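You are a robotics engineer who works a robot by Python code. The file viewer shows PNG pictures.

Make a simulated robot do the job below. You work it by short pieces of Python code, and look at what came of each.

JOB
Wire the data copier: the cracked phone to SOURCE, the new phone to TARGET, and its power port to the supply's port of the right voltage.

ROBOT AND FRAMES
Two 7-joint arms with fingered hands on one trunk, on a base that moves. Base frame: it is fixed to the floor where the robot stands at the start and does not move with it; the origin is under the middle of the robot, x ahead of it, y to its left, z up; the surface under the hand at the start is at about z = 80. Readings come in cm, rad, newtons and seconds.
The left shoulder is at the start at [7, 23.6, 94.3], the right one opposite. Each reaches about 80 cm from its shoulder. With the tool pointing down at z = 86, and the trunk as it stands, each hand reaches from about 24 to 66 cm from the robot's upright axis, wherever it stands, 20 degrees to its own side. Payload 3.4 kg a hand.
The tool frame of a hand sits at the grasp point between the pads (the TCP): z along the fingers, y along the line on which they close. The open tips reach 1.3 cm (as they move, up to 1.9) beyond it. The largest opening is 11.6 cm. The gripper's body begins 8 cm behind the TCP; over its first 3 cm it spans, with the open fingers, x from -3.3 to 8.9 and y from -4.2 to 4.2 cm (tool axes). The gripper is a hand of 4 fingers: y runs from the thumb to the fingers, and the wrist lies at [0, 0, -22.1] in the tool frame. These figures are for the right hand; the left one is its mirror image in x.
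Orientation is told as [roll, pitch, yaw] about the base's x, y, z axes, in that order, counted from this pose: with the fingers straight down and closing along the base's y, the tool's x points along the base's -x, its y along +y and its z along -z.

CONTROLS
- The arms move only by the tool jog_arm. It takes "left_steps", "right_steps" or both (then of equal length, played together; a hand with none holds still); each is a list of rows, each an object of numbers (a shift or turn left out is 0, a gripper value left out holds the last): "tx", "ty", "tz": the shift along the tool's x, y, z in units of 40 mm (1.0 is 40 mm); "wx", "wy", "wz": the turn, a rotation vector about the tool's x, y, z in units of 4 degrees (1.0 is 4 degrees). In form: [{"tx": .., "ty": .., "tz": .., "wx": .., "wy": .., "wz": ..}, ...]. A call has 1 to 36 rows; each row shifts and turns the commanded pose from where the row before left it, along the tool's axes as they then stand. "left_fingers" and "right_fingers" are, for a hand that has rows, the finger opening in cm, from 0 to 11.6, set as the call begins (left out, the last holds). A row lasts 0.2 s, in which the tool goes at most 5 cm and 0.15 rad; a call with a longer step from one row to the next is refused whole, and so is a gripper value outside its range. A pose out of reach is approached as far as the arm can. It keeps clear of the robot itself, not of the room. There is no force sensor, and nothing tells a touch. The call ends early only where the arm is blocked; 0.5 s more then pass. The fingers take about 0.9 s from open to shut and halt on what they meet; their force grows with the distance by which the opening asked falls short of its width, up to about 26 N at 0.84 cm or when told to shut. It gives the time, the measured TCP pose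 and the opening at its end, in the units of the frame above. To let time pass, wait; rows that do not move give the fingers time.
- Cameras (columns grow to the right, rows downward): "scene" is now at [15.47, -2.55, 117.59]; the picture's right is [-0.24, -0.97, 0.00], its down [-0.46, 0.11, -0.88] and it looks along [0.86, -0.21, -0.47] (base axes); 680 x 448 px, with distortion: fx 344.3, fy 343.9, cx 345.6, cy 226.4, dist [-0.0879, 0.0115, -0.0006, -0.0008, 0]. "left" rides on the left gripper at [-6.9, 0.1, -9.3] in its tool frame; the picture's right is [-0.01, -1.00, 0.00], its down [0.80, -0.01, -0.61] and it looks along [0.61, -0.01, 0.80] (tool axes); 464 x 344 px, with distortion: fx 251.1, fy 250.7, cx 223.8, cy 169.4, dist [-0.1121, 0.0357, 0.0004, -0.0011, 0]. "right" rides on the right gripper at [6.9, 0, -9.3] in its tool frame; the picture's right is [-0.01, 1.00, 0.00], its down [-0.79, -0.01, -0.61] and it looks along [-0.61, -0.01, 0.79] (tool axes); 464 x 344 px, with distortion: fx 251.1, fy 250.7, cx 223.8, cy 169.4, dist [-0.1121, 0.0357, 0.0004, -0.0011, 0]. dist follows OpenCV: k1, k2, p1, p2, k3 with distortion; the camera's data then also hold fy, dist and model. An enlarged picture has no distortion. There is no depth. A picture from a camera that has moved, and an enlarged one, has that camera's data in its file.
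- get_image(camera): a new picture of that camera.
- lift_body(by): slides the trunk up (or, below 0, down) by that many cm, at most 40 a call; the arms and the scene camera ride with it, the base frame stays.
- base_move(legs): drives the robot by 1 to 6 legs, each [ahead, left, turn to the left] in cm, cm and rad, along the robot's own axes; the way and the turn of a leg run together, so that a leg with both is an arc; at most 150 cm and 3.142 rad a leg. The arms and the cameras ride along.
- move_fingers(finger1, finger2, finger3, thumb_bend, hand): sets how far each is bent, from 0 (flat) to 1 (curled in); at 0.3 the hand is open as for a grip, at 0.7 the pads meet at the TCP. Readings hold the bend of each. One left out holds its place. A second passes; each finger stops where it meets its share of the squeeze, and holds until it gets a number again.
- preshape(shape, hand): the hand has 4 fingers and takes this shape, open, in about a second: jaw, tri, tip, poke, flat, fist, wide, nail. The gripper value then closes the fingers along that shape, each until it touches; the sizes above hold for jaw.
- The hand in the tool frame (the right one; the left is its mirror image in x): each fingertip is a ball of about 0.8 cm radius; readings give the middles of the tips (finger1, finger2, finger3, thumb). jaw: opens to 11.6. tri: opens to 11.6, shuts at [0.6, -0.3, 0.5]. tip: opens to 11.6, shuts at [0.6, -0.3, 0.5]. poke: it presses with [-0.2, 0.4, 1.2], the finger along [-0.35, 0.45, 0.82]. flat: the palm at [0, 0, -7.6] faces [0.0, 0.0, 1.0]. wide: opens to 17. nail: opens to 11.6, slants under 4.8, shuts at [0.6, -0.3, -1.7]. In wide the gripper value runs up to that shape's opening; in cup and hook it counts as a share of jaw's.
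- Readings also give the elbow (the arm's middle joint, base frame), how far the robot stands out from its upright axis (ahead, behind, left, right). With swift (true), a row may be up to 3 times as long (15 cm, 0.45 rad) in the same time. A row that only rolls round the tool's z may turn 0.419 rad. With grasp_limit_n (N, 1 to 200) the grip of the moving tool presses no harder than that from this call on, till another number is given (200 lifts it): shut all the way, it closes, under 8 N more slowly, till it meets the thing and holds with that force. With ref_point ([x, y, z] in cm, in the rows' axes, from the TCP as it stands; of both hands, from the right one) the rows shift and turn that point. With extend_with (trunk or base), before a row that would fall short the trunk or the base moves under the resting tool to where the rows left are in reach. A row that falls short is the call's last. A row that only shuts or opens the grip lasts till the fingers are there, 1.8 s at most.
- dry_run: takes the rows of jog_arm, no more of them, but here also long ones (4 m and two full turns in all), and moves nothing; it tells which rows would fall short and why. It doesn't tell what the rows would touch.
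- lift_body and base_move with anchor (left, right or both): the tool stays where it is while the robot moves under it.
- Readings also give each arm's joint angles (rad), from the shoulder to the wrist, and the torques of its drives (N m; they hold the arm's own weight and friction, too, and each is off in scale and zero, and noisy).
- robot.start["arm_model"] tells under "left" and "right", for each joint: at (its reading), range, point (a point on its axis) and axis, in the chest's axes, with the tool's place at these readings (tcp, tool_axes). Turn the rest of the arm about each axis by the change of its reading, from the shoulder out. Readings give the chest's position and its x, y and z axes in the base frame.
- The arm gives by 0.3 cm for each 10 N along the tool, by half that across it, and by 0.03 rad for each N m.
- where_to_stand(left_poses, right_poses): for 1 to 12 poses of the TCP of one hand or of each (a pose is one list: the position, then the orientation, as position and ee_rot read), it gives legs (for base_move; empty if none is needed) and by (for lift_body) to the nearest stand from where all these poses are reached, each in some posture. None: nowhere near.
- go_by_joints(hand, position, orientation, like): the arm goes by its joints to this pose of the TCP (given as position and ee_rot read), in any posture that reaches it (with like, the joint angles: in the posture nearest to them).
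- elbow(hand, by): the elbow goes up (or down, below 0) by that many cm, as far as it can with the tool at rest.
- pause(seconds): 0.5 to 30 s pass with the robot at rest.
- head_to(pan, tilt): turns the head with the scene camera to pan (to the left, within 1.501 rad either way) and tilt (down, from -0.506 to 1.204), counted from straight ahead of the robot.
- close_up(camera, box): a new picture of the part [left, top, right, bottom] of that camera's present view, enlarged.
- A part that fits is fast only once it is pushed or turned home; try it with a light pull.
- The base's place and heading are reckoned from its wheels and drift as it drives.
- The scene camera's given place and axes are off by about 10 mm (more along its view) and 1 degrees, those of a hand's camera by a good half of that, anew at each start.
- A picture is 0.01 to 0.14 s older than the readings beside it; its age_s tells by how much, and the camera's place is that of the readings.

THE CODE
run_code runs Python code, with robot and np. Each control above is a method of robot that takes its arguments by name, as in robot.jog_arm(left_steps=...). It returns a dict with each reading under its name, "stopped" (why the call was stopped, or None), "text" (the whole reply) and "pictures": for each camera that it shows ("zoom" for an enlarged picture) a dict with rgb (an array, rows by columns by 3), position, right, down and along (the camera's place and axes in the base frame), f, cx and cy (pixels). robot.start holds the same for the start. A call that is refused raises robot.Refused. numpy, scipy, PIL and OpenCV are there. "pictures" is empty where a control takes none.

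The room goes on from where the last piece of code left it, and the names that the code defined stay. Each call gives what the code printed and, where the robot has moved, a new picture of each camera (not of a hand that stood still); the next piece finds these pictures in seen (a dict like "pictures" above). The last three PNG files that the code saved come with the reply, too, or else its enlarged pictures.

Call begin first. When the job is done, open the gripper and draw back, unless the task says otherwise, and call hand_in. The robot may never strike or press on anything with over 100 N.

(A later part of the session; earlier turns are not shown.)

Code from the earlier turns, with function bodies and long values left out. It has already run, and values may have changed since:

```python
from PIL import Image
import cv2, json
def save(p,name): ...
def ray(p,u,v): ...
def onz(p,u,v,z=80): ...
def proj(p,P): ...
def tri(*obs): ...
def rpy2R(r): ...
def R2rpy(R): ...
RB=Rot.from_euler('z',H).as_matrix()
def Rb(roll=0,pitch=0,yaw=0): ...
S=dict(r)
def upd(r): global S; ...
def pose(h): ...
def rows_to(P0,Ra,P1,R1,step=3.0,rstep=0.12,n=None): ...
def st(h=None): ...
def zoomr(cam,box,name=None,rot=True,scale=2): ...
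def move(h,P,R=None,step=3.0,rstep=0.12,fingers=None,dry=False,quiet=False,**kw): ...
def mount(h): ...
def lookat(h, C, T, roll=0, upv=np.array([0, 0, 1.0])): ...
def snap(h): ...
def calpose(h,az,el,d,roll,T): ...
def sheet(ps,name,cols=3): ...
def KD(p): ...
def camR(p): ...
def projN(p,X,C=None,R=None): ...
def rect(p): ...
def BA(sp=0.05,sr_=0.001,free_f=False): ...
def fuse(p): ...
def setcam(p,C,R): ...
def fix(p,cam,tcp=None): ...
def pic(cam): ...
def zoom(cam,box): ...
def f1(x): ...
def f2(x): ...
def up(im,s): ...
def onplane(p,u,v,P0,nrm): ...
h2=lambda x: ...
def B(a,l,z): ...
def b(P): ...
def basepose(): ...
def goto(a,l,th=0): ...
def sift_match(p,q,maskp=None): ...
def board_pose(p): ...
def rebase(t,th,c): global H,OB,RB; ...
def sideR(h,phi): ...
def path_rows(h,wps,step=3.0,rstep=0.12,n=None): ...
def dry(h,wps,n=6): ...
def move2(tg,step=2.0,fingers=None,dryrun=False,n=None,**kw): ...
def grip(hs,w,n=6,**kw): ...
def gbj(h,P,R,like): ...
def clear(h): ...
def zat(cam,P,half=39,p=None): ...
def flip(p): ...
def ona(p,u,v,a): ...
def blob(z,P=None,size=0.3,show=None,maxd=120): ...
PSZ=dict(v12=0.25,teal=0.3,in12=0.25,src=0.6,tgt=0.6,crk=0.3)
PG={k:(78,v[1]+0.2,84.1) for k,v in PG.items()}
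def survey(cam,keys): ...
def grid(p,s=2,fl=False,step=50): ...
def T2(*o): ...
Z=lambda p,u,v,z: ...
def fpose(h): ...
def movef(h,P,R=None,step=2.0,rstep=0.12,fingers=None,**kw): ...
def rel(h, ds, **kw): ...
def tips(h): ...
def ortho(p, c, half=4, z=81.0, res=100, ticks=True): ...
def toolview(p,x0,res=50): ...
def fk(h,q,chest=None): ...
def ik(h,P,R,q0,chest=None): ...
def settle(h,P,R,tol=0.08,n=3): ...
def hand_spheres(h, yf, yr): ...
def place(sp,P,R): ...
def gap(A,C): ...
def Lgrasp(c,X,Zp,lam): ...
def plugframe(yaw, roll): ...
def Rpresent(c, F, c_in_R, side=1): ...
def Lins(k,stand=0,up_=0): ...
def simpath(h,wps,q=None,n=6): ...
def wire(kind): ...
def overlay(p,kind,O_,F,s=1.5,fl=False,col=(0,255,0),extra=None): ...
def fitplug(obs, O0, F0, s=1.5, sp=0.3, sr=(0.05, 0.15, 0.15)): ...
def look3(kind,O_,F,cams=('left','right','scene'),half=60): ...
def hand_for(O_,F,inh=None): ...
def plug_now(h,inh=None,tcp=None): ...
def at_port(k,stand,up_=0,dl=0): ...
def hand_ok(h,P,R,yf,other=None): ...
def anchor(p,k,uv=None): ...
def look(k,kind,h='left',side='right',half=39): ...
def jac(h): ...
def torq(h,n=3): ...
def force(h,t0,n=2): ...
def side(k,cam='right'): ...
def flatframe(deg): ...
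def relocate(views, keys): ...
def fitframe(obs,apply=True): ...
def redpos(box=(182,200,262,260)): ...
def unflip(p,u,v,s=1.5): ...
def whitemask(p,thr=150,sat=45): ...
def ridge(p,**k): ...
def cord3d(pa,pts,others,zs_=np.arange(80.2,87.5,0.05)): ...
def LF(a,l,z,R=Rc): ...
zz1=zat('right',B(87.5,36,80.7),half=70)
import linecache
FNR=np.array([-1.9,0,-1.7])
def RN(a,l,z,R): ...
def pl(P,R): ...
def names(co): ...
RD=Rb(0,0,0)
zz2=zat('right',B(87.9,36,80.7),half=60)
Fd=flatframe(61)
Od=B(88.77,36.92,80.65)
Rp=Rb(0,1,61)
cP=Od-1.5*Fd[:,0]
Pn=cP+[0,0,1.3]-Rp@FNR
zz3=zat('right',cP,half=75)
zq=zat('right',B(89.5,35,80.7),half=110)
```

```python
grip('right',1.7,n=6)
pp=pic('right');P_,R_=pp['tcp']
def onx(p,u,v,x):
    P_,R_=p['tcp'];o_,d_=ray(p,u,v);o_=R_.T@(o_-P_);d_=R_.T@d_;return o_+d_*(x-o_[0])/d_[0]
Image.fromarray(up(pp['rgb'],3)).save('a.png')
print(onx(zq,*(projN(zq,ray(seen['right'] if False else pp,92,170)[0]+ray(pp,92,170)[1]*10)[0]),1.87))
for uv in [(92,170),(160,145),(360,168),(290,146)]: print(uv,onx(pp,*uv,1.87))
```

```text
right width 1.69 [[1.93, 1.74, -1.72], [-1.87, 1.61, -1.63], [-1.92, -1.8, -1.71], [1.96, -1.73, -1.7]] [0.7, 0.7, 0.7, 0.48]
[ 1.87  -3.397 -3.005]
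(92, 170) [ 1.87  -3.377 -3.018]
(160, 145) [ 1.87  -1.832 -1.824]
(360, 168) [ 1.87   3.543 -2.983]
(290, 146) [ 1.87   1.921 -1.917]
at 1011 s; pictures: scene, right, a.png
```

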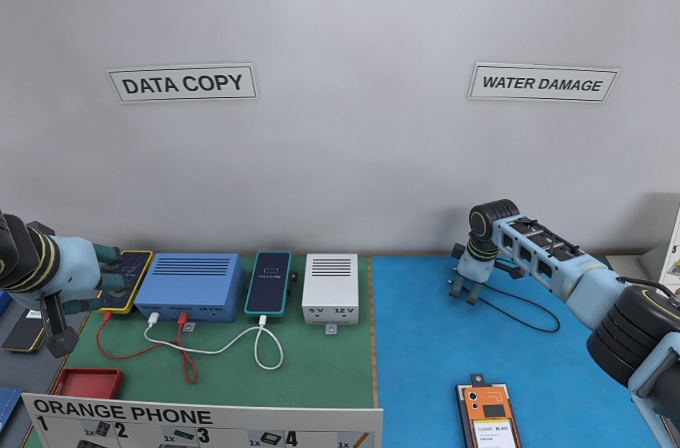

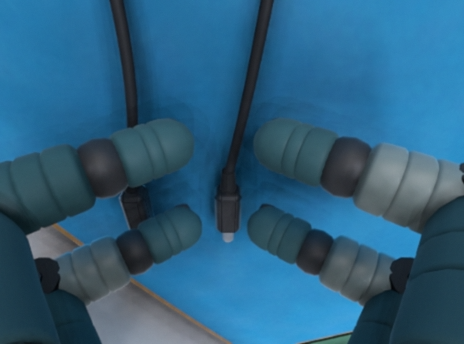

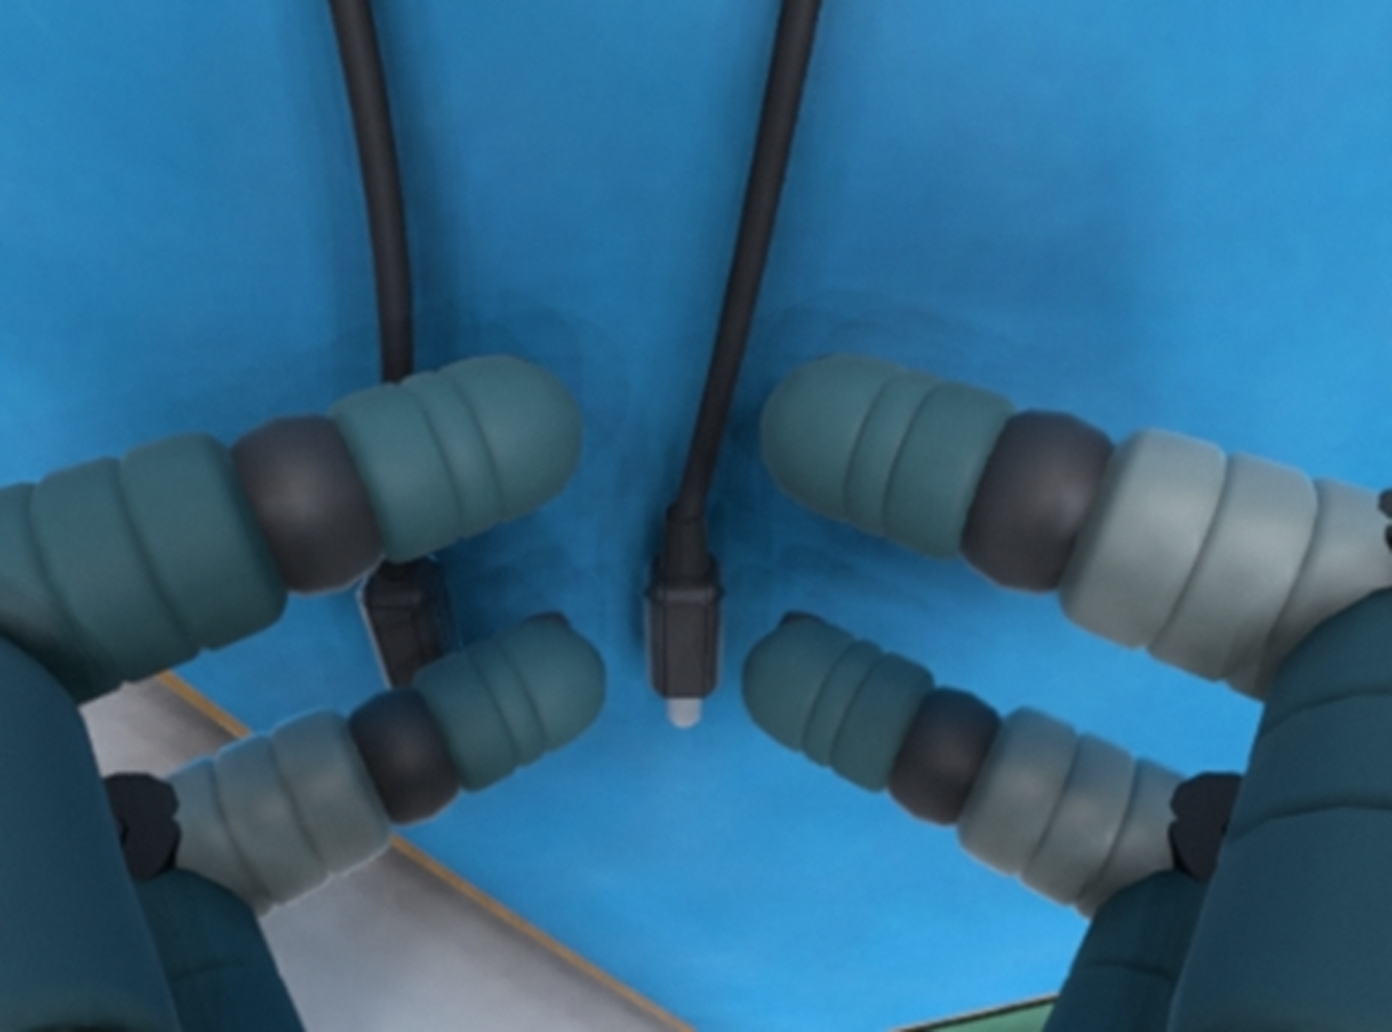

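```python
rel('right',[tuple(RB.T@(0.12*Fd[:,1]-0.02*Fd[:,0])+np.array([0,0,-0.25])),(0,0,-0.25),(0,0,-0.15)])
t0=torq('right',2);print(tips('right')[1:3].ravel())
for i in range(6):
    rel('right',[(0,0,-0.065)]*2);F_=force('right',t0);tp=tips('right');print(tp[1:3].ravel())
    if F_[2]<-2.5 or tp[1:3,2].mean()<80.85: break
ims=[flip(zat('right',cP,half=75))]
grip('right',0,n=8,grasp_limit_n=5);force('right',t0)
ims.append(flip(zat('right',cP,half=75)))
rel('right',[(0,0,0.4)]*3);upd(robot.pause(seconds=1))
ims.append(flip(zat('right',cP+[0,0,1.2],half=75)))
sheet([up(i,1.35) for i in ims],'a.png',3)
print(S['right_fingertips'])
```

```text
[86.624 36.358 81.352 89.621 34.73  81.432]
push N [-0.   0.1 -0.3] dtau [-0.2  -0.05 -0.06  0.05  0.   -0.01  0.  ]
[86.704 36.39  81.139 89.7   34.761 81.218]
push N [ 0.   0.2 -0.3] dtau [-0.07 -0.36 -0.02 -0.05 -0.02 -0.01  0.  ]
[86.671 36.391 81.068 89.667 34.762 81.147]
push N [-0.   0.  -0.4] dtau [-0.25  0.02 -0.04 -0.01  0.   -0.   -0.  ]
[86.529 36.346 80.892 89.525 34.717 80.971]
push N [-0.1  0.1 -0.4] dtau [-0.25 -0.13 -0.12 -0.03  0.02 -0.02 -0.  ]
[86.589 36.433 80.766 89.583 34.801 80.843]
right width 0.0 [[1.96, 0.66, -1.62], [-1.9, 1.06, -1.79], [-1.9, -1.2, -1.78], [1.92, -0.37, -1.55]] [0.75, 0.73, 0.73, 0.58]
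push N [ 1.4 -0.3 -2.3] dtau [-0.5   0.03 -0.19 -0.21 -0.18  0.28 -0.03]
[[1.96, 0.66, -1.62], [-1.9, 1.06, -1.79], [-1.9, -1.2, -1.78], [1.92, -0.37, -1.55]]
at 1025 s; pictures: scene, right, a.png
```

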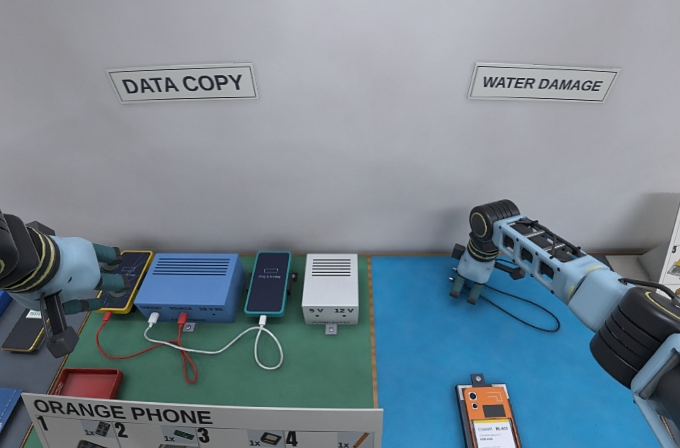

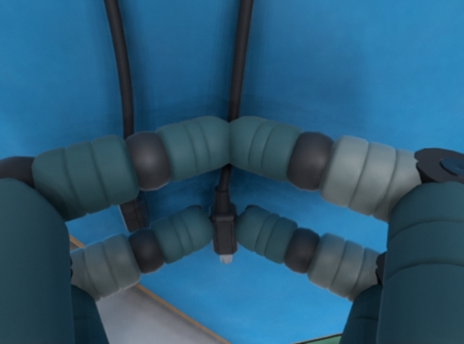

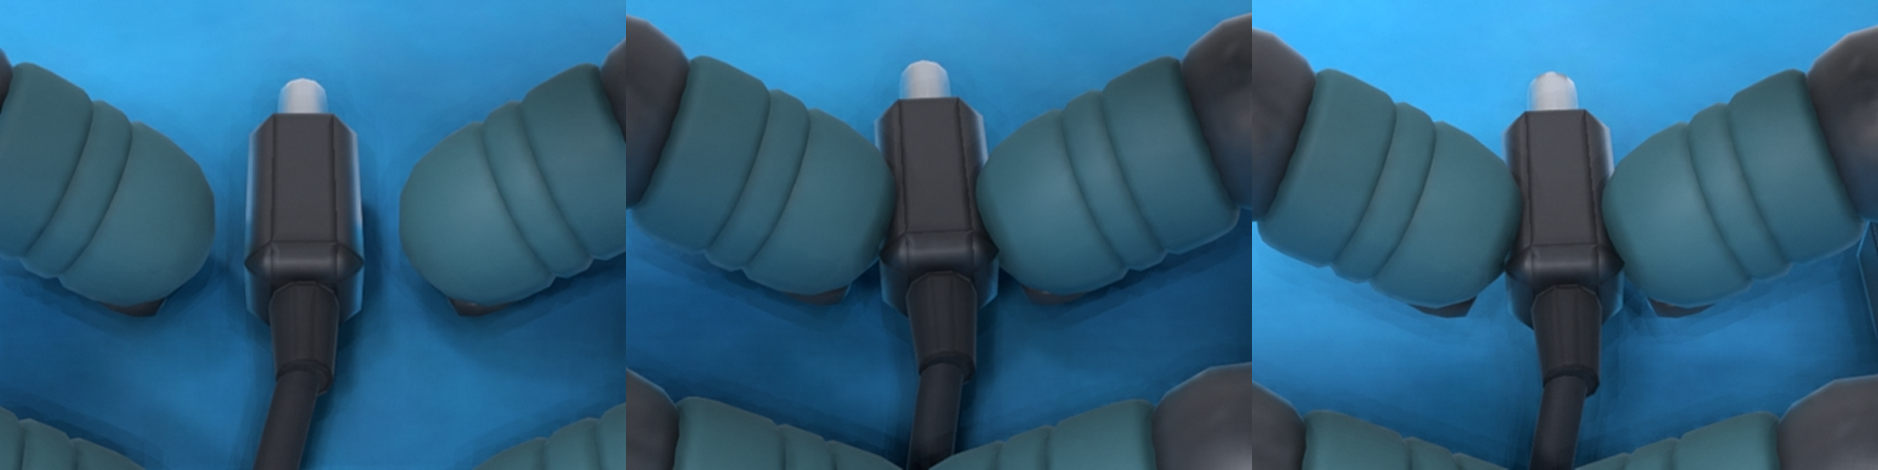

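```python
rel('right',[(0,0,-0.4)]*2)
ims=[flip(zat('right',cP+[0,0,0.4],half=75))]
upd(robot.jog_arm(right_steps=[{'tx':0}]*4,grasp_limit_n=200));upd(robot.pause(seconds=1));print(S['right_fingertips'])
ims.append(flip(zat('right',cP+[0,0,0.4],half=75)))
rel('right',[(0,0,0.6)]*5);upd(robot.pause(seconds=1))
ims.append(flip(zat('right',cP+[0,0,3.4],half=75)))
sheet([up(i,1.35) for i in ims],'a.png',3)
print(S['right_fingertips'])
Image.fromarray(up(zat('scene',cP+[0,0,3.4],half=57)['rgb'],1.5)).save('b.png')
```

```text
[[1.89, 0.58, -1.68], [-1.92, 0.9, -1.77], [-1.91, -0.94, -1.77], [1.87, -0.31, -1.68]]
[[1.89, 0.58, -1.68], [-1.92, 0.9, -1.77], [-1.91, -0.94, -1.77], [1.87, -0.31, -1.68]]
at 1031 s; pictures: scene, right, a.png, b.png
```

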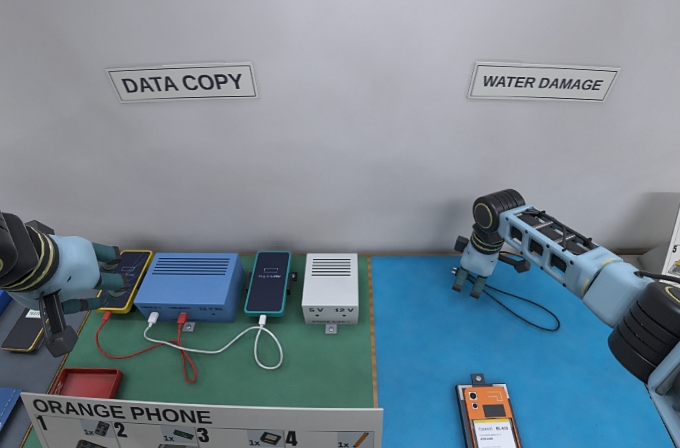

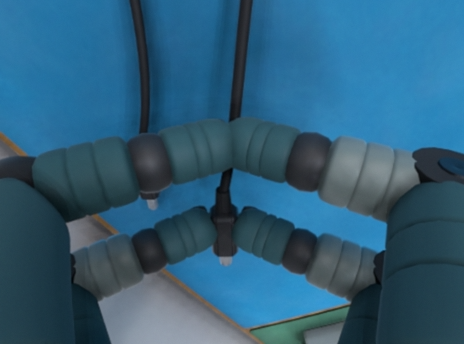

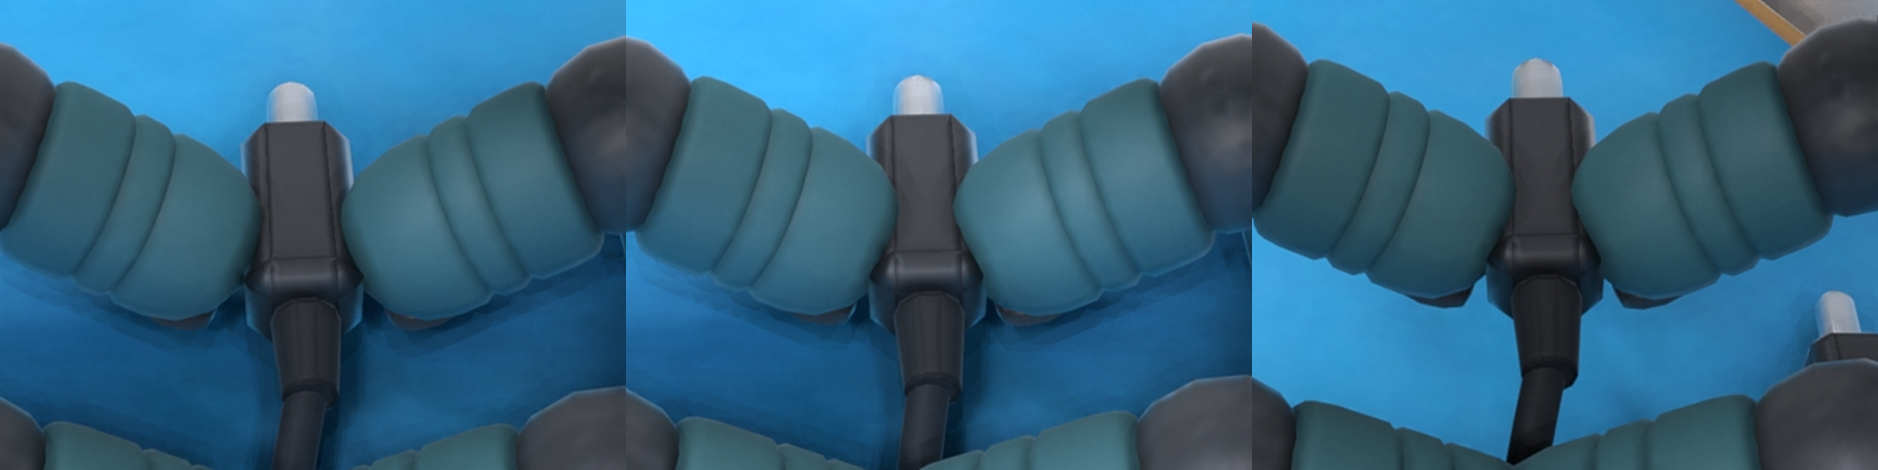

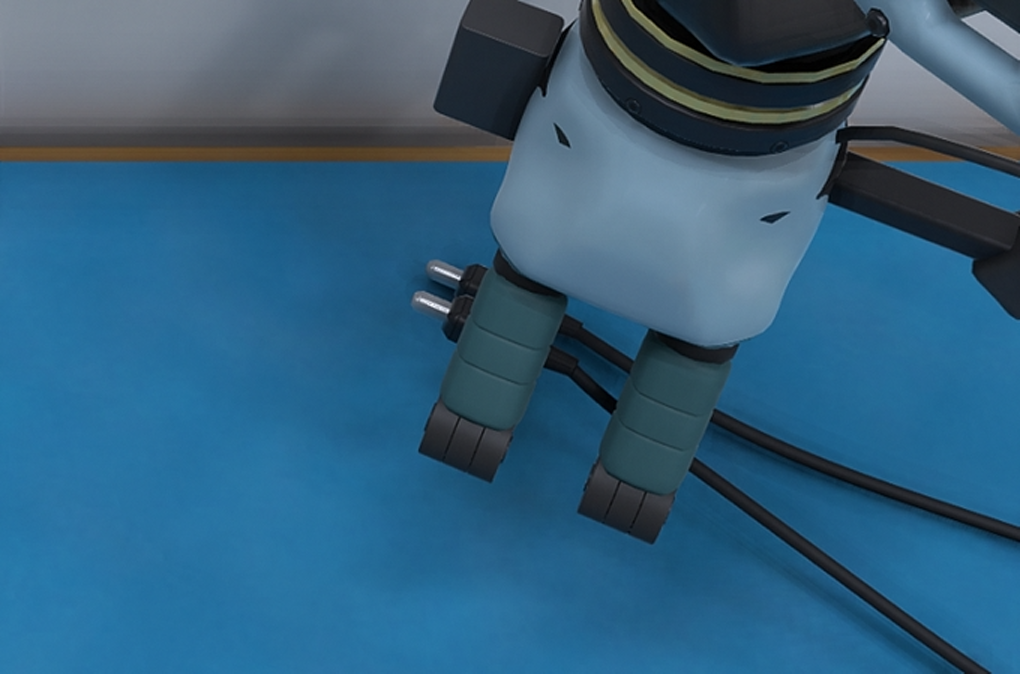

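```python
import re
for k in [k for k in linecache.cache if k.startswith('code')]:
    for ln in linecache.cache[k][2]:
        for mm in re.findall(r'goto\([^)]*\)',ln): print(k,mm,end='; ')
print()
upd(robot.lift_body(by=4))
Rt=Rb(0,0,30)
move('right',RN(80,38,89,Rb(0,0,45)),Rb(0,0,45),step=1.2)
move('right',RN(73,45,90,Rt),Rt,step=1.2)
st()
for bl in [73.7,77,80,82]:
    dl=60.62-bl
    print('base l',bl,end=': ')
    dry('right',[(RN(73,88.08+dl,92,RD),RD),(RN(74,88.08+dl,84,RD),RD),(RN(77.3,88.08+dl,84,RD),RD)],n=8)
    simpath('right',[(RN(73,88.08+dl,92,RD),RD),(RN(77.3,88.08+dl,84,RD),RD)])
```

```text
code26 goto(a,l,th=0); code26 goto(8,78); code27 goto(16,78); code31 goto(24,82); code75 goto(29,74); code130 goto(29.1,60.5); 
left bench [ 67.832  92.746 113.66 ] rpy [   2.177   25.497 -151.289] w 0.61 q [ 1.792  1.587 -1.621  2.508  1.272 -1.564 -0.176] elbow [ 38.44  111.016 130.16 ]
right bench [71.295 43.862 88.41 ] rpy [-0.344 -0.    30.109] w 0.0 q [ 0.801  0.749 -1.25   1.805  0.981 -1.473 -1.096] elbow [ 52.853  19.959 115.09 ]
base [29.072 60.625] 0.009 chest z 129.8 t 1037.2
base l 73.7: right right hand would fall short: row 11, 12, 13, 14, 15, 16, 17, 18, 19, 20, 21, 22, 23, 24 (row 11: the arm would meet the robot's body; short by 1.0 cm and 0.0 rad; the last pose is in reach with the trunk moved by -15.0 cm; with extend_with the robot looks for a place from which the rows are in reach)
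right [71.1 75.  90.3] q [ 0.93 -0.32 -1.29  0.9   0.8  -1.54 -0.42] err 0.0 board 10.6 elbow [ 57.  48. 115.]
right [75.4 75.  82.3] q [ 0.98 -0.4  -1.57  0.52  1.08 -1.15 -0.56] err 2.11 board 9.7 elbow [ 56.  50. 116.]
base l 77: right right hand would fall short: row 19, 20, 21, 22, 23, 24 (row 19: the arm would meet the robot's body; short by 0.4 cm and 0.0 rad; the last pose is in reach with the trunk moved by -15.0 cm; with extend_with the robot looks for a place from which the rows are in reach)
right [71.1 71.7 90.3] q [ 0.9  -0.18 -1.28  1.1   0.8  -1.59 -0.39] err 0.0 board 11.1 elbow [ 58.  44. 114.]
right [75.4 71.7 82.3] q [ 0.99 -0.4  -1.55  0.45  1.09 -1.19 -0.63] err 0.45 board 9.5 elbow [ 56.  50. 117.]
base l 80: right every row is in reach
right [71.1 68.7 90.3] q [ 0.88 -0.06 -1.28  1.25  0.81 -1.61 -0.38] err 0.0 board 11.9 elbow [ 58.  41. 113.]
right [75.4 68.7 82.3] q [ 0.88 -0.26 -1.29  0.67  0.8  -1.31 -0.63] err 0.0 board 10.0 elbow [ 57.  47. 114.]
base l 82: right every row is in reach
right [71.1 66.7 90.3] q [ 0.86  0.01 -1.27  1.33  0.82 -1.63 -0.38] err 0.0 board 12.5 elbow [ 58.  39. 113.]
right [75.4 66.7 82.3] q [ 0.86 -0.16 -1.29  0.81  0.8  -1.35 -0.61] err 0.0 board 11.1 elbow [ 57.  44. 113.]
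at 1037 s; pictures: scene, right, left
```

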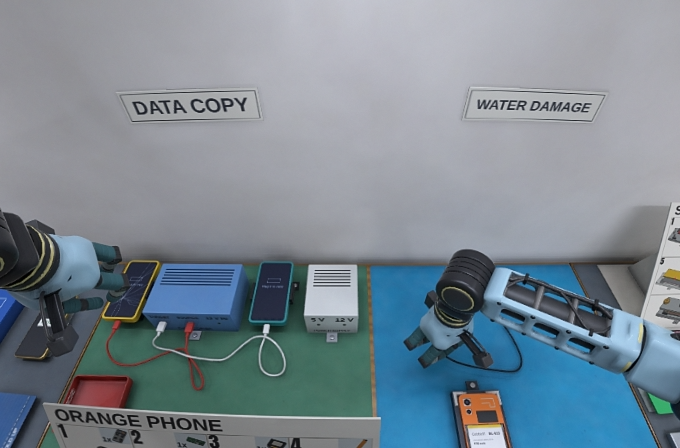

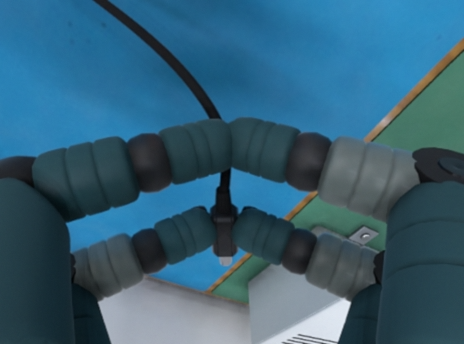

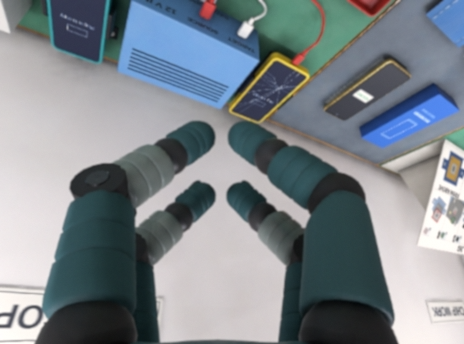

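```python
Rt=Rb(0,0,20)
move('right',RN(73.5,46,90,Rt),Rt,step=1.2)
goto(29.1,72)
ims=[pic('scene')['rgb']]
goto(29.1,82.5)
ims.append(pic('scene')['rgb'])
sheet(ims,'a.png',2);st();print(clear('left'),clear('right'))
```

```text
base (array([29.359, 72.059]), np.float64(0.01150815441820413))
base (array([29.142, 82.54 ]), np.float64(-0.006491845581795885))
left bench [ 68.123 114.8   113.6  ] rpy [   2.235   25.382 -151.977] w 0.61 q [ 1.792  1.588 -1.621  2.508  1.272 -1.562 -0.176] elbow [ 38.51 133.36 130.22]
right bench [71.417 67.42  88.36 ] rpy [-0.057 -0.057 19.051] w 0.0 q [ 0.787  0.695 -1.227  1.772  0.965 -1.494 -0.918] elbow [ 52.881  43.309 114.38 ]
base [29.142 82.54 ] -0.006 chest z 129.83 t 1041.8
22.7 9.6
at 1042 s; pictures: scene, right, left, a.png
```

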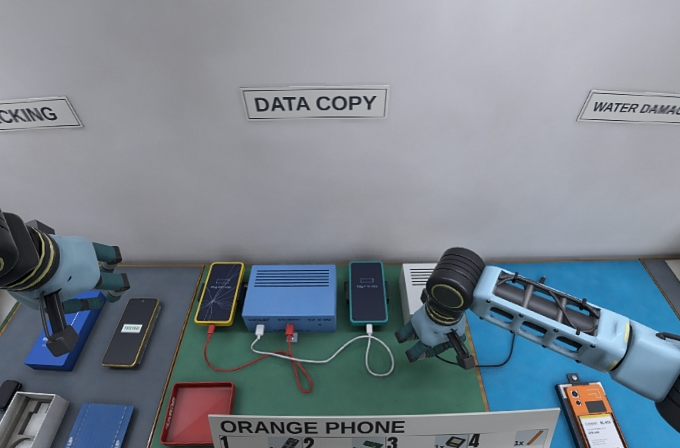

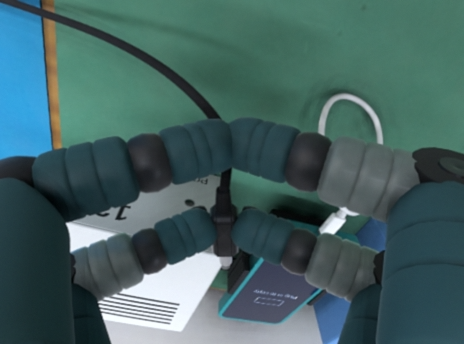

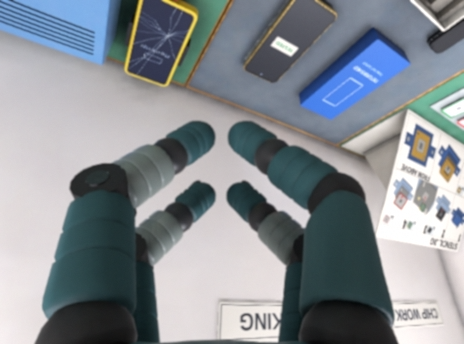

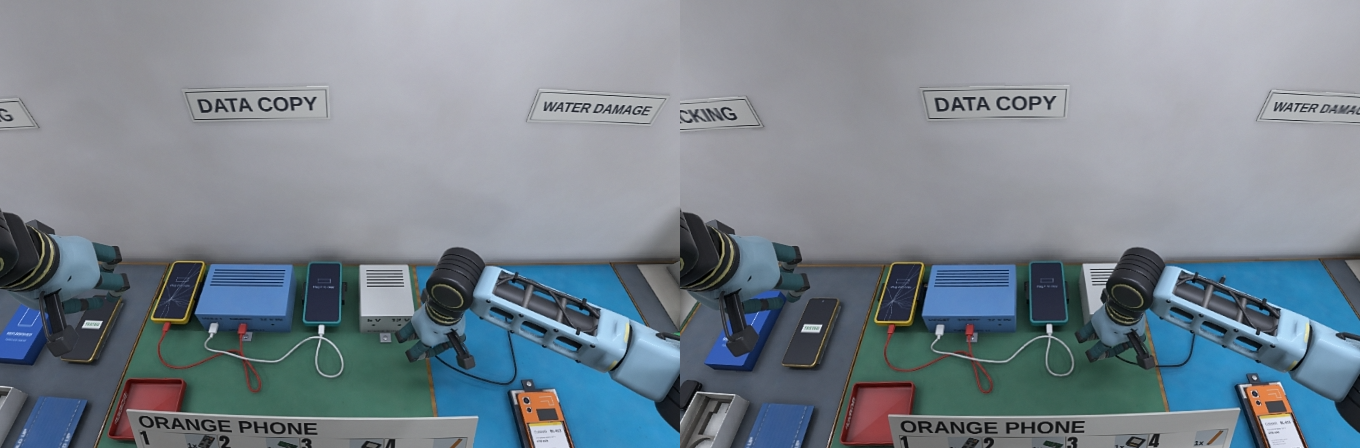

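```python
move('right',RN(73,78,90,Rb(0,0,10)),Rb(0,0,10),step=1.2)
ims=[flip(pic('right')),cv2.resize(pic('scene')['rgb'][224:,340:],(520,344))]
move('right',RN(73.5,88,89,RD),RD,step=1.2)
ims+=[flip(pic('right')),cv2.resize(pic('scene')['rgb'][224:,340:],(520,344))]
sheet(ims,'a.png',2)
st();print(clear('right'))
def nail_spheres(h):
    sg=1 if h=='right' else -1;out=[]
    def seg(a,b_,r0,r1,n=6):
        for t in np.linspace(0,1,n): out.append(np.r_[np.array(a)*(1-t)+np.array(b_)*t,r0*(1-t)+r1*t])
    for x in (-1.9,1.9):
        for s_ in (1,-1):
            seg((x,s_*1.2,-1.7),(x,s_*5.5,-4.6),.8,1.1,8);seg((x,s_*5.5,-4.6),(x,s_*2.9,-8.5),1.2,1.2,8)
    for y in (-1.2,1.2): seg((0,y,-10.6),(0,y,-13),3.4,3.4,2)
    seg((0,0,-14),(0,0,-22),4.2,4.8,5);seg((3*sg,0,-11),(7*sg,0,-9.5),1.2,1.2,4);out.append(np.r_[7*sg,0,-9.5,2.5])
    return np.array(out)
for C in [(74,112,92),(74.5,112,90),(75,113,95),(73,110,88)]:
    Pv,Rv=lookat('left',B(*C),B(76.5,88,84))
    print(C,b(Pv),hand_ok('left',Pv,Rv,2.8,other=place(nail_spheres('right'),RN(75,88,86,RD),RD)))
    simpath('left',[(Pv+[0,0,12],Rv),(Pv,Rv)])
```

```text
left bench [ 68.107 114.746 113.61 ] rpy [   2.235   25.382 -151.977] w 0.61 q [ 1.792  1.585 -1.62   2.51   1.272 -1.566 -0.175] elbow [ 39.034 133.353 130.2  ]
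right bench [71.773 88.039 87.57 ] rpy [ 0.115 -0.516 -0.257] w 0.0 q [ 0.831  0.012 -1.278  1.269  0.782 -1.559 -0.429] elbow [ 56.676  61.012 111.93 ]
base [29.147 82.531] -0.006 chest z 129.77 t 1046.4
6.0
(74, 112, 92) [ 75.016 100.221  88.425] {'table': 6.0, 'copier': -0.8, 'crk': 4.0, 'tray': 5.9, 'other': 2.8}
left [ 75.  100.2 100.4] q [ 1.43  1.14 -1.75  1.84  1.93 -0.9  -2.55] err 0.05 board 18.7 elbow [ 50. 130. 127.]
left [ 75.  100.2  88.4] q [ 1.19  0.98 -1.8   1.6   1.95 -0.69 -2.76] err 0.0 board 21.1 elbow [ 52. 127. 123.]
(74.5, 112, 90) [75.292 99.966 87.333] {'table': 4.8, 'copier': -0.9, 'crk': 3.3, 'tray': 5.3, 'other': 2.8}
left [ 75.3 100.   99.3] q [ 1.37  1.13 -1.73  1.78  2.04 -0.86 -2.7 ] err 0.16 board 18.7 elbow [ 50. 130. 126.]
left [ 75.3 100.   87.3] q [ 1.12  0.96 -1.75  1.51  2.11 -0.69 -2.96] err 0.0 board 21.6 elbow [ 52. 127. 121.]
(75, 113, 95) [ 75.475 101.573  90.335] {'copier': 0.0, 'crk': 4.3, 'other': 4.5}
left [ 75.5 101.6 102.3] q [ 1.5   1.12 -1.73  1.83  1.89 -1.04 -2.52] err 0.0 board 19.6 elbow [ 51. 130. 128.]
left [ 75.5 101.6  90.3] q [ 1.27  0.99 -1.8   1.62  1.86 -0.8  -2.67] err 0.0 board 21.7 elbow [ 53. 128. 124.]
(73, 110, 88) [74.711 97.91  86.14 ] {'table': 3.5, 'copier': -1.1, 'crk': 3.5, 'tray': 4.8, 'other': 1.0}
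left [74.7 97.9 98.1] q [ 1.3   1.14 -1.73  1.83  2.02 -0.72 -2.64] err 0.44 board 17.5 elbow [ 50. 130. 126.]
left [74.7 97.9 86.1] q [ 1.03  0.95 -1.71  1.53  2.14 -0.58 -2.95] err 0.0 board 20.4 elbow [ 52. 127. 120.]
at 1047 s; pictures: scene, right, a.png
```

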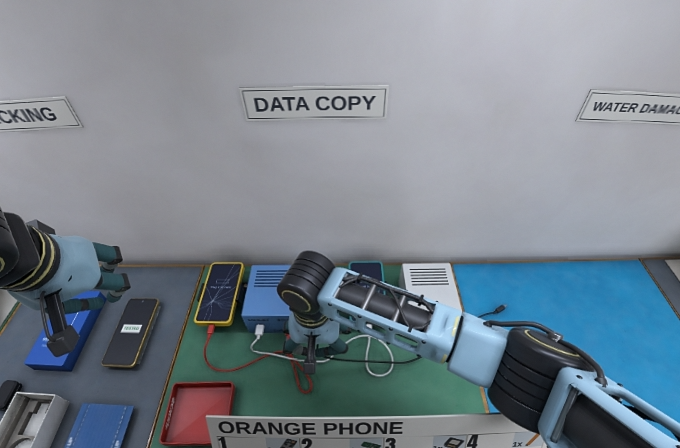

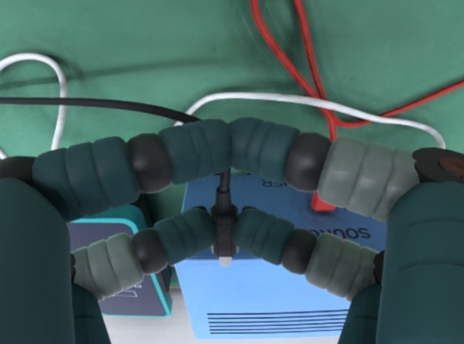

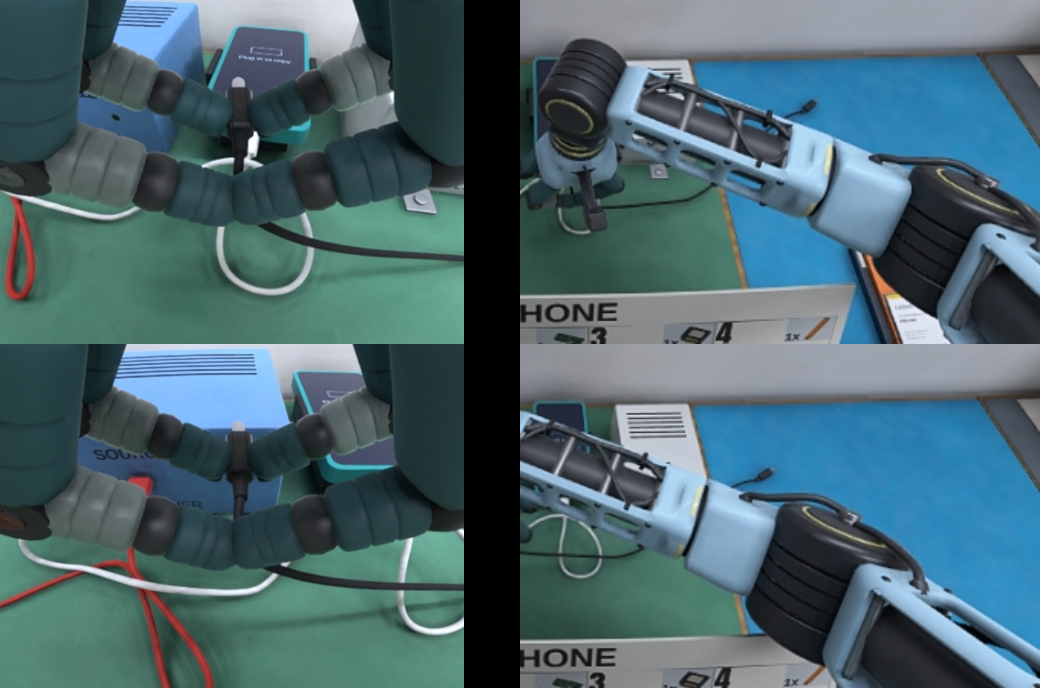

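```python
r_=upd(robot.elbow(hand='right',by=7));print(r_['text'][:200])
st('right');print(clear('right'))
upd(robot.head_to(pan=0,tilt=1.1))
ps=pic('scene')
try: board_pose(ps)
except Exception as e: print('err',e)
upd(robot.head_to(pan=0,tilt=0.8))
Image.fromarray(up(ps['rgb'],2)).save('a.png')
```

```text
clock: 1047.7
left_position: [114.63, 69.89, 113.63]
left_ee_rot: [0.038, 0.445, -3.137]
left_gripper_width: 0.61
left_shape: jaw
left_bend: [0.68, 0.68, 0.68, 0.68]
left_fingertips: [[-1.87, 1.08, 0.
right bench [71.885 88.018 87.55 ] rpy [ 0.286 -0.516 -0.372] w 0.0 q [ 1.18   0.033 -1.738  1.267  1.229 -1.285 -0.255] elbow [ 61.298  60.277 118.98 ]
base [29.147 82.531] -0.006 chest z 129.78 t 1047.7
14.0
board shift [-14.772   0.106  -0.004] turn deg [-0.395 -0.209  0.028] n 29 rms 0.41
at 1050 s; pictures: scene, a.png
```

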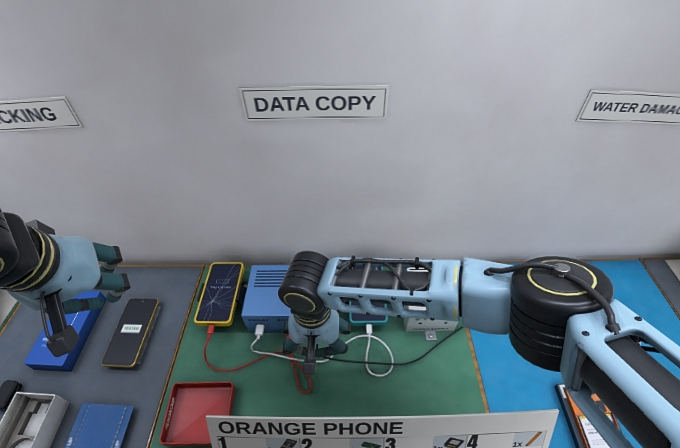

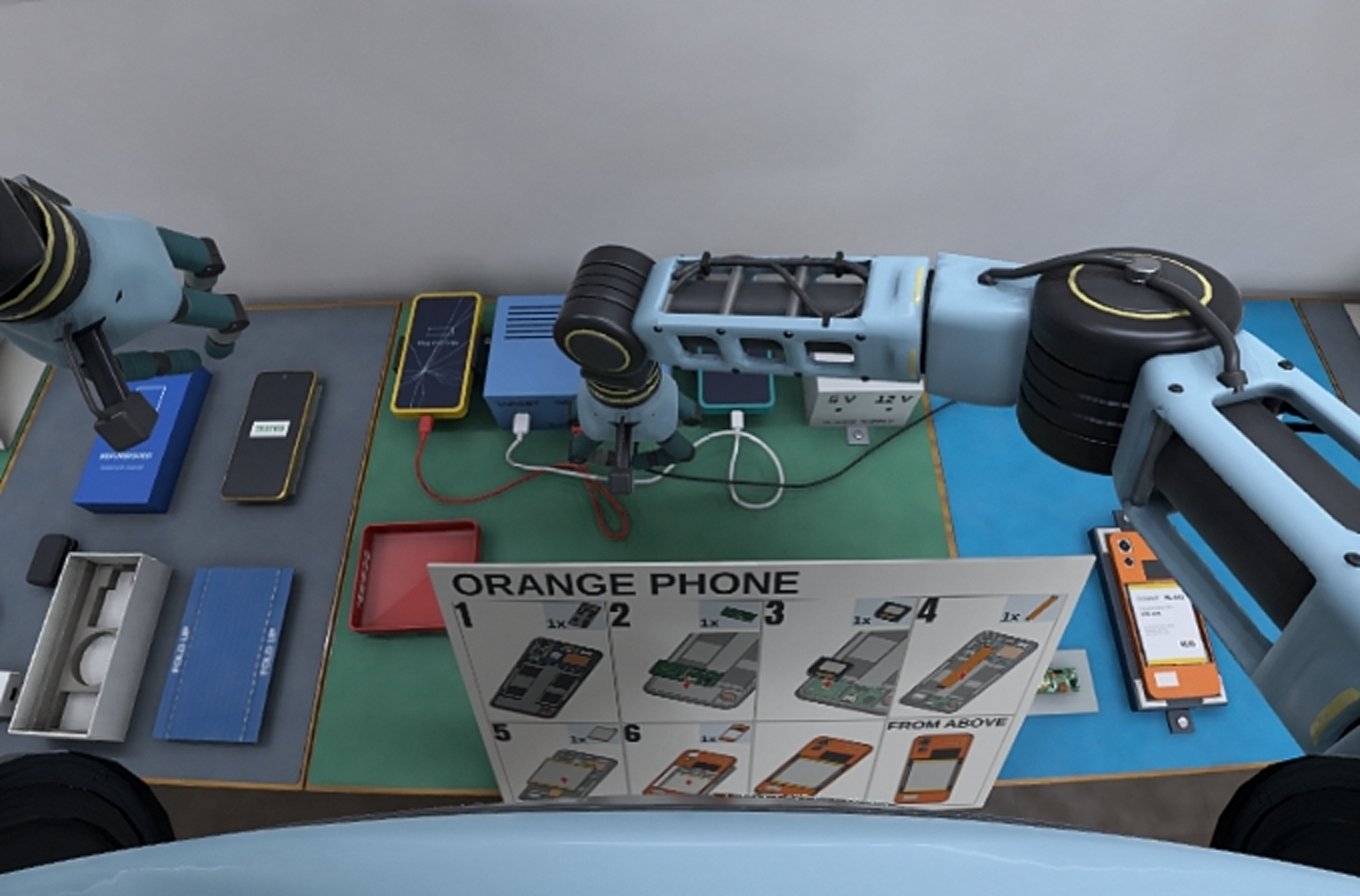

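```python
Pv,Rv=lookat('left',B(75.5,115,97.2),B(76.5,88,84))
print(b(Pv),hand_ok('left',Pv,Rv,2.8,other=place(nail_spheres('right'),RN(75,88,86,RD),RD)))
simpath('left',[(B(72,108,108),Rv),(Pv,Rv)])
ok=dry('left',[(B(72,108,108),Rv),(Pv,Rv)],n=8)
if ok:
    move('left',B(72,108,108),Rv,fingers=4)
    move('left',Pv,Rv,step=2)
    move('right',RN(74.0,88.08,84.3,RD),RD,step=1)
    upd(robot.pause(seconds=1))
    Pt,Rt=fpose('right')
    INH=(np.array([-1.9-1.5,0,-1.7+0.3]),np.diag([-1.,1,-1]))
    zs1,zh,O_,F=look('in12','D',h='right',side='left')
    st();print(clear('right'))
```

```text
[ 75.706 103.764  92.075] {'copier': 2.2, 'crk': 5.0}
left [ 72. 108. 108.] q [ 1.67  1.36 -1.74  1.95  1.95 -1.24 -2.6 ] err 0.0 board 20.0 elbow [ 45. 132. 130.]
left [ 75.7 103.8  92.1] q [ 1.36  1.03 -1.86  1.64  1.87 -0.86 -2.7 ] err 0.0 board 20.2 elbow [ 52. 128. 126.]
left every row is in reach
model: front-port [-2.69  -0.122 -0.135] rpy [0.028 0.251 0.18 ]
left bench [ 75.744 103.621  92.15 ] rpy [-0.401 26.471 91.416] w 3.95 q [ 1.276  1.056 -1.742  1.667  1.812 -0.897 -2.672] elbow [ 51.483 128.595 124.75 ]
right bench [71.842 87.95  82.59 ] rpy [0.057 0.172 0.144] w 0.0 q [ 1.089 -0.031 -1.768  1.087  1.204 -1.204 -0.347] elbow [ 59.928  62.133 116.7  ]
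base [29.147 82.531] -0.006 chest z 129.69 t 1059.7
11.3
at 1060 s; pictures: scene, right, left, a.png, b.png
```

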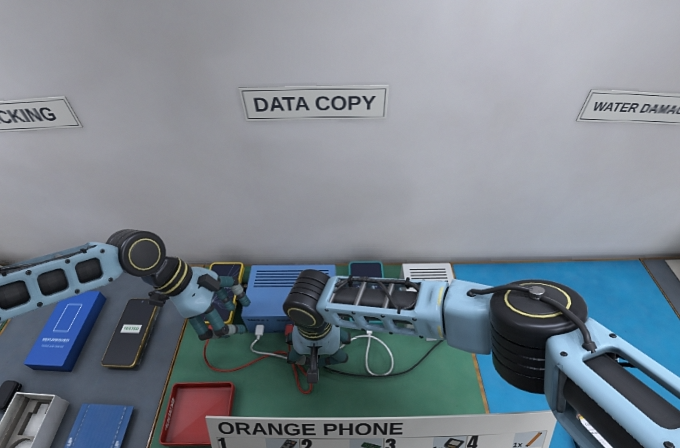

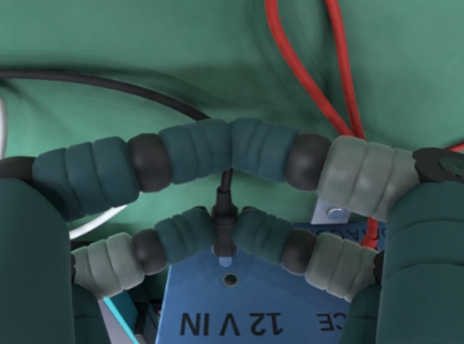

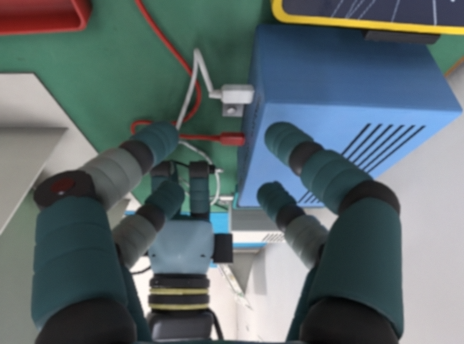

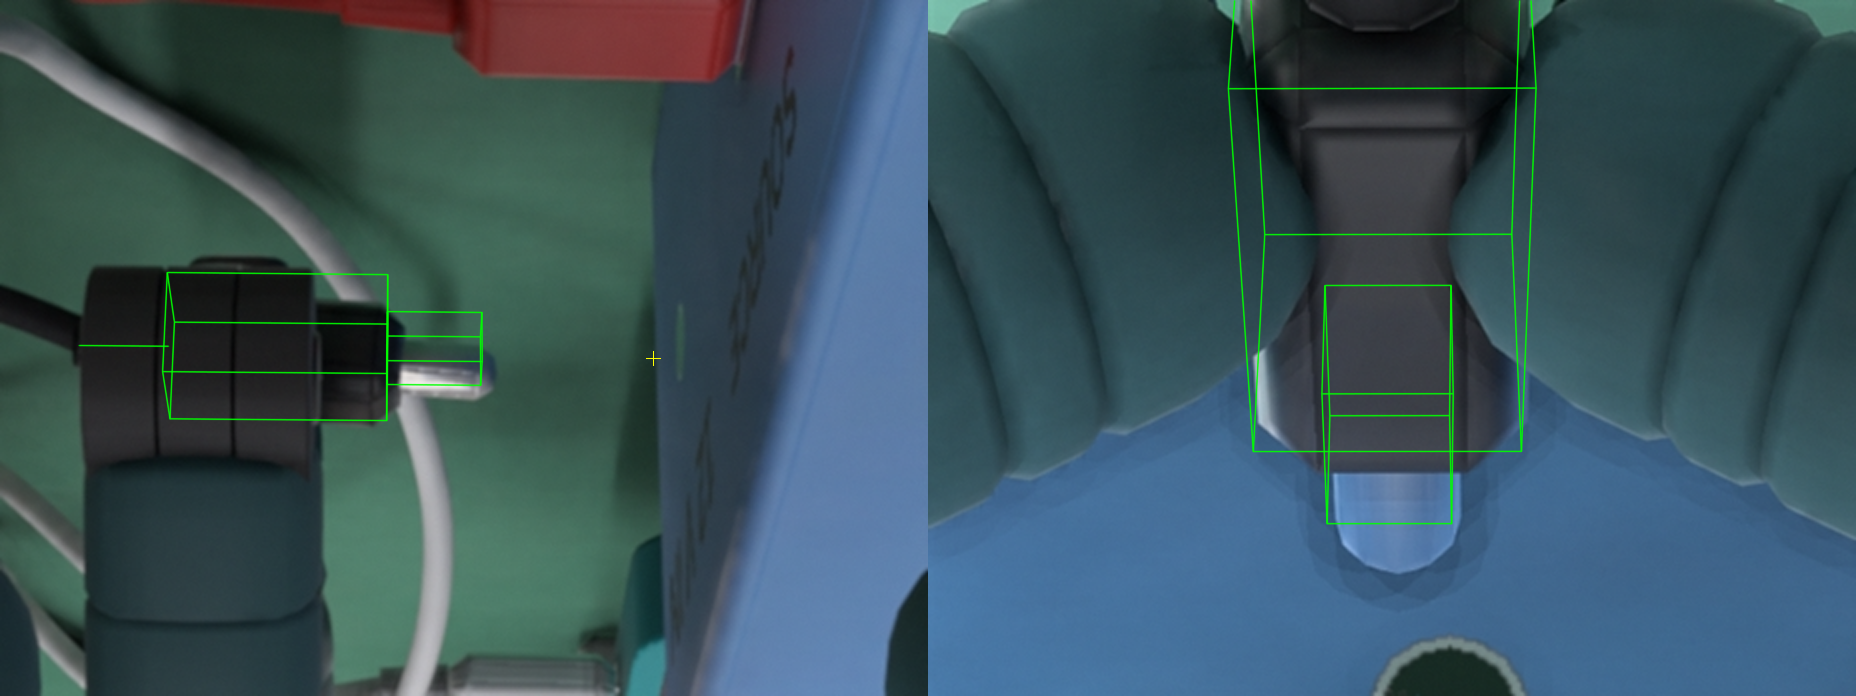

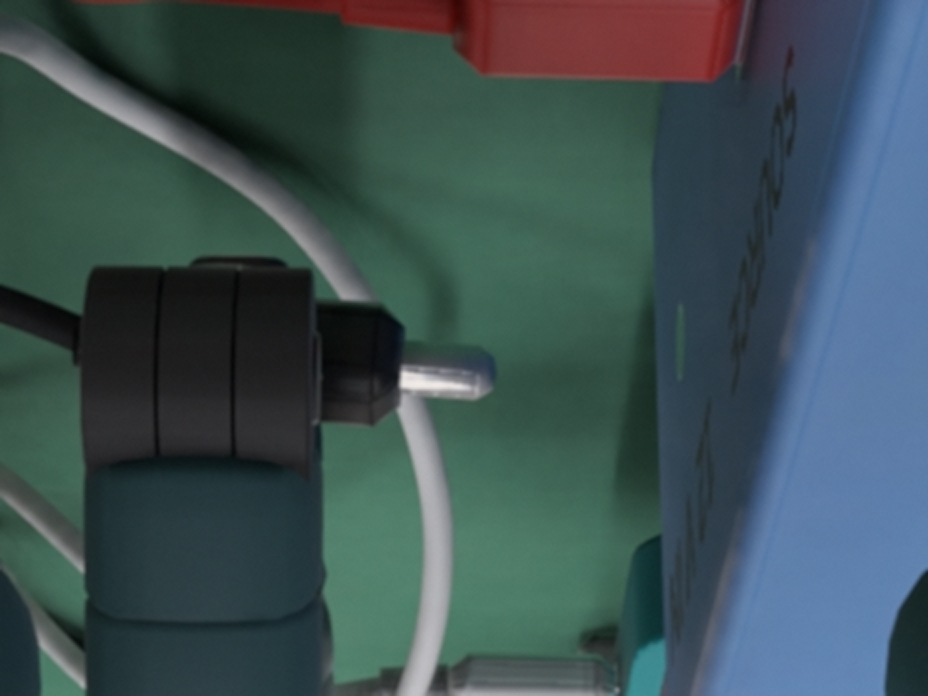

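```python
zp=zat('right',B(*PG['in12'])-RB[:,0]*1.0,half=48)
def h2_(u,v,s=2): return ((u+.5)/s-.5,(v+.5)/s-.5)
c_=blob(zp,B(78.3,88.15,84.0),PSZ['in12']*0.75,maxd=90);print(c_)
X_,e_=tri((zs1,*h2_(681,342)),(zp,*c_));print(b(X_),e_)
im=up(zp['rgb'],2).copy();cv2.drawMarker(im,(int(c_[0]*2),int(c_[1]*2)),(255,0,0),0,14,1)
Image.fromarray(im).save('a.png')
Image.fromarray(up(zs1['rgb'][110:250,140:370],6)).save('b.png')
```

```text
[248.607 223.608]
[78.288 88.247 83.943] [0.01, 0.01]
at 1060 s; pictures: a.png, b.png
```

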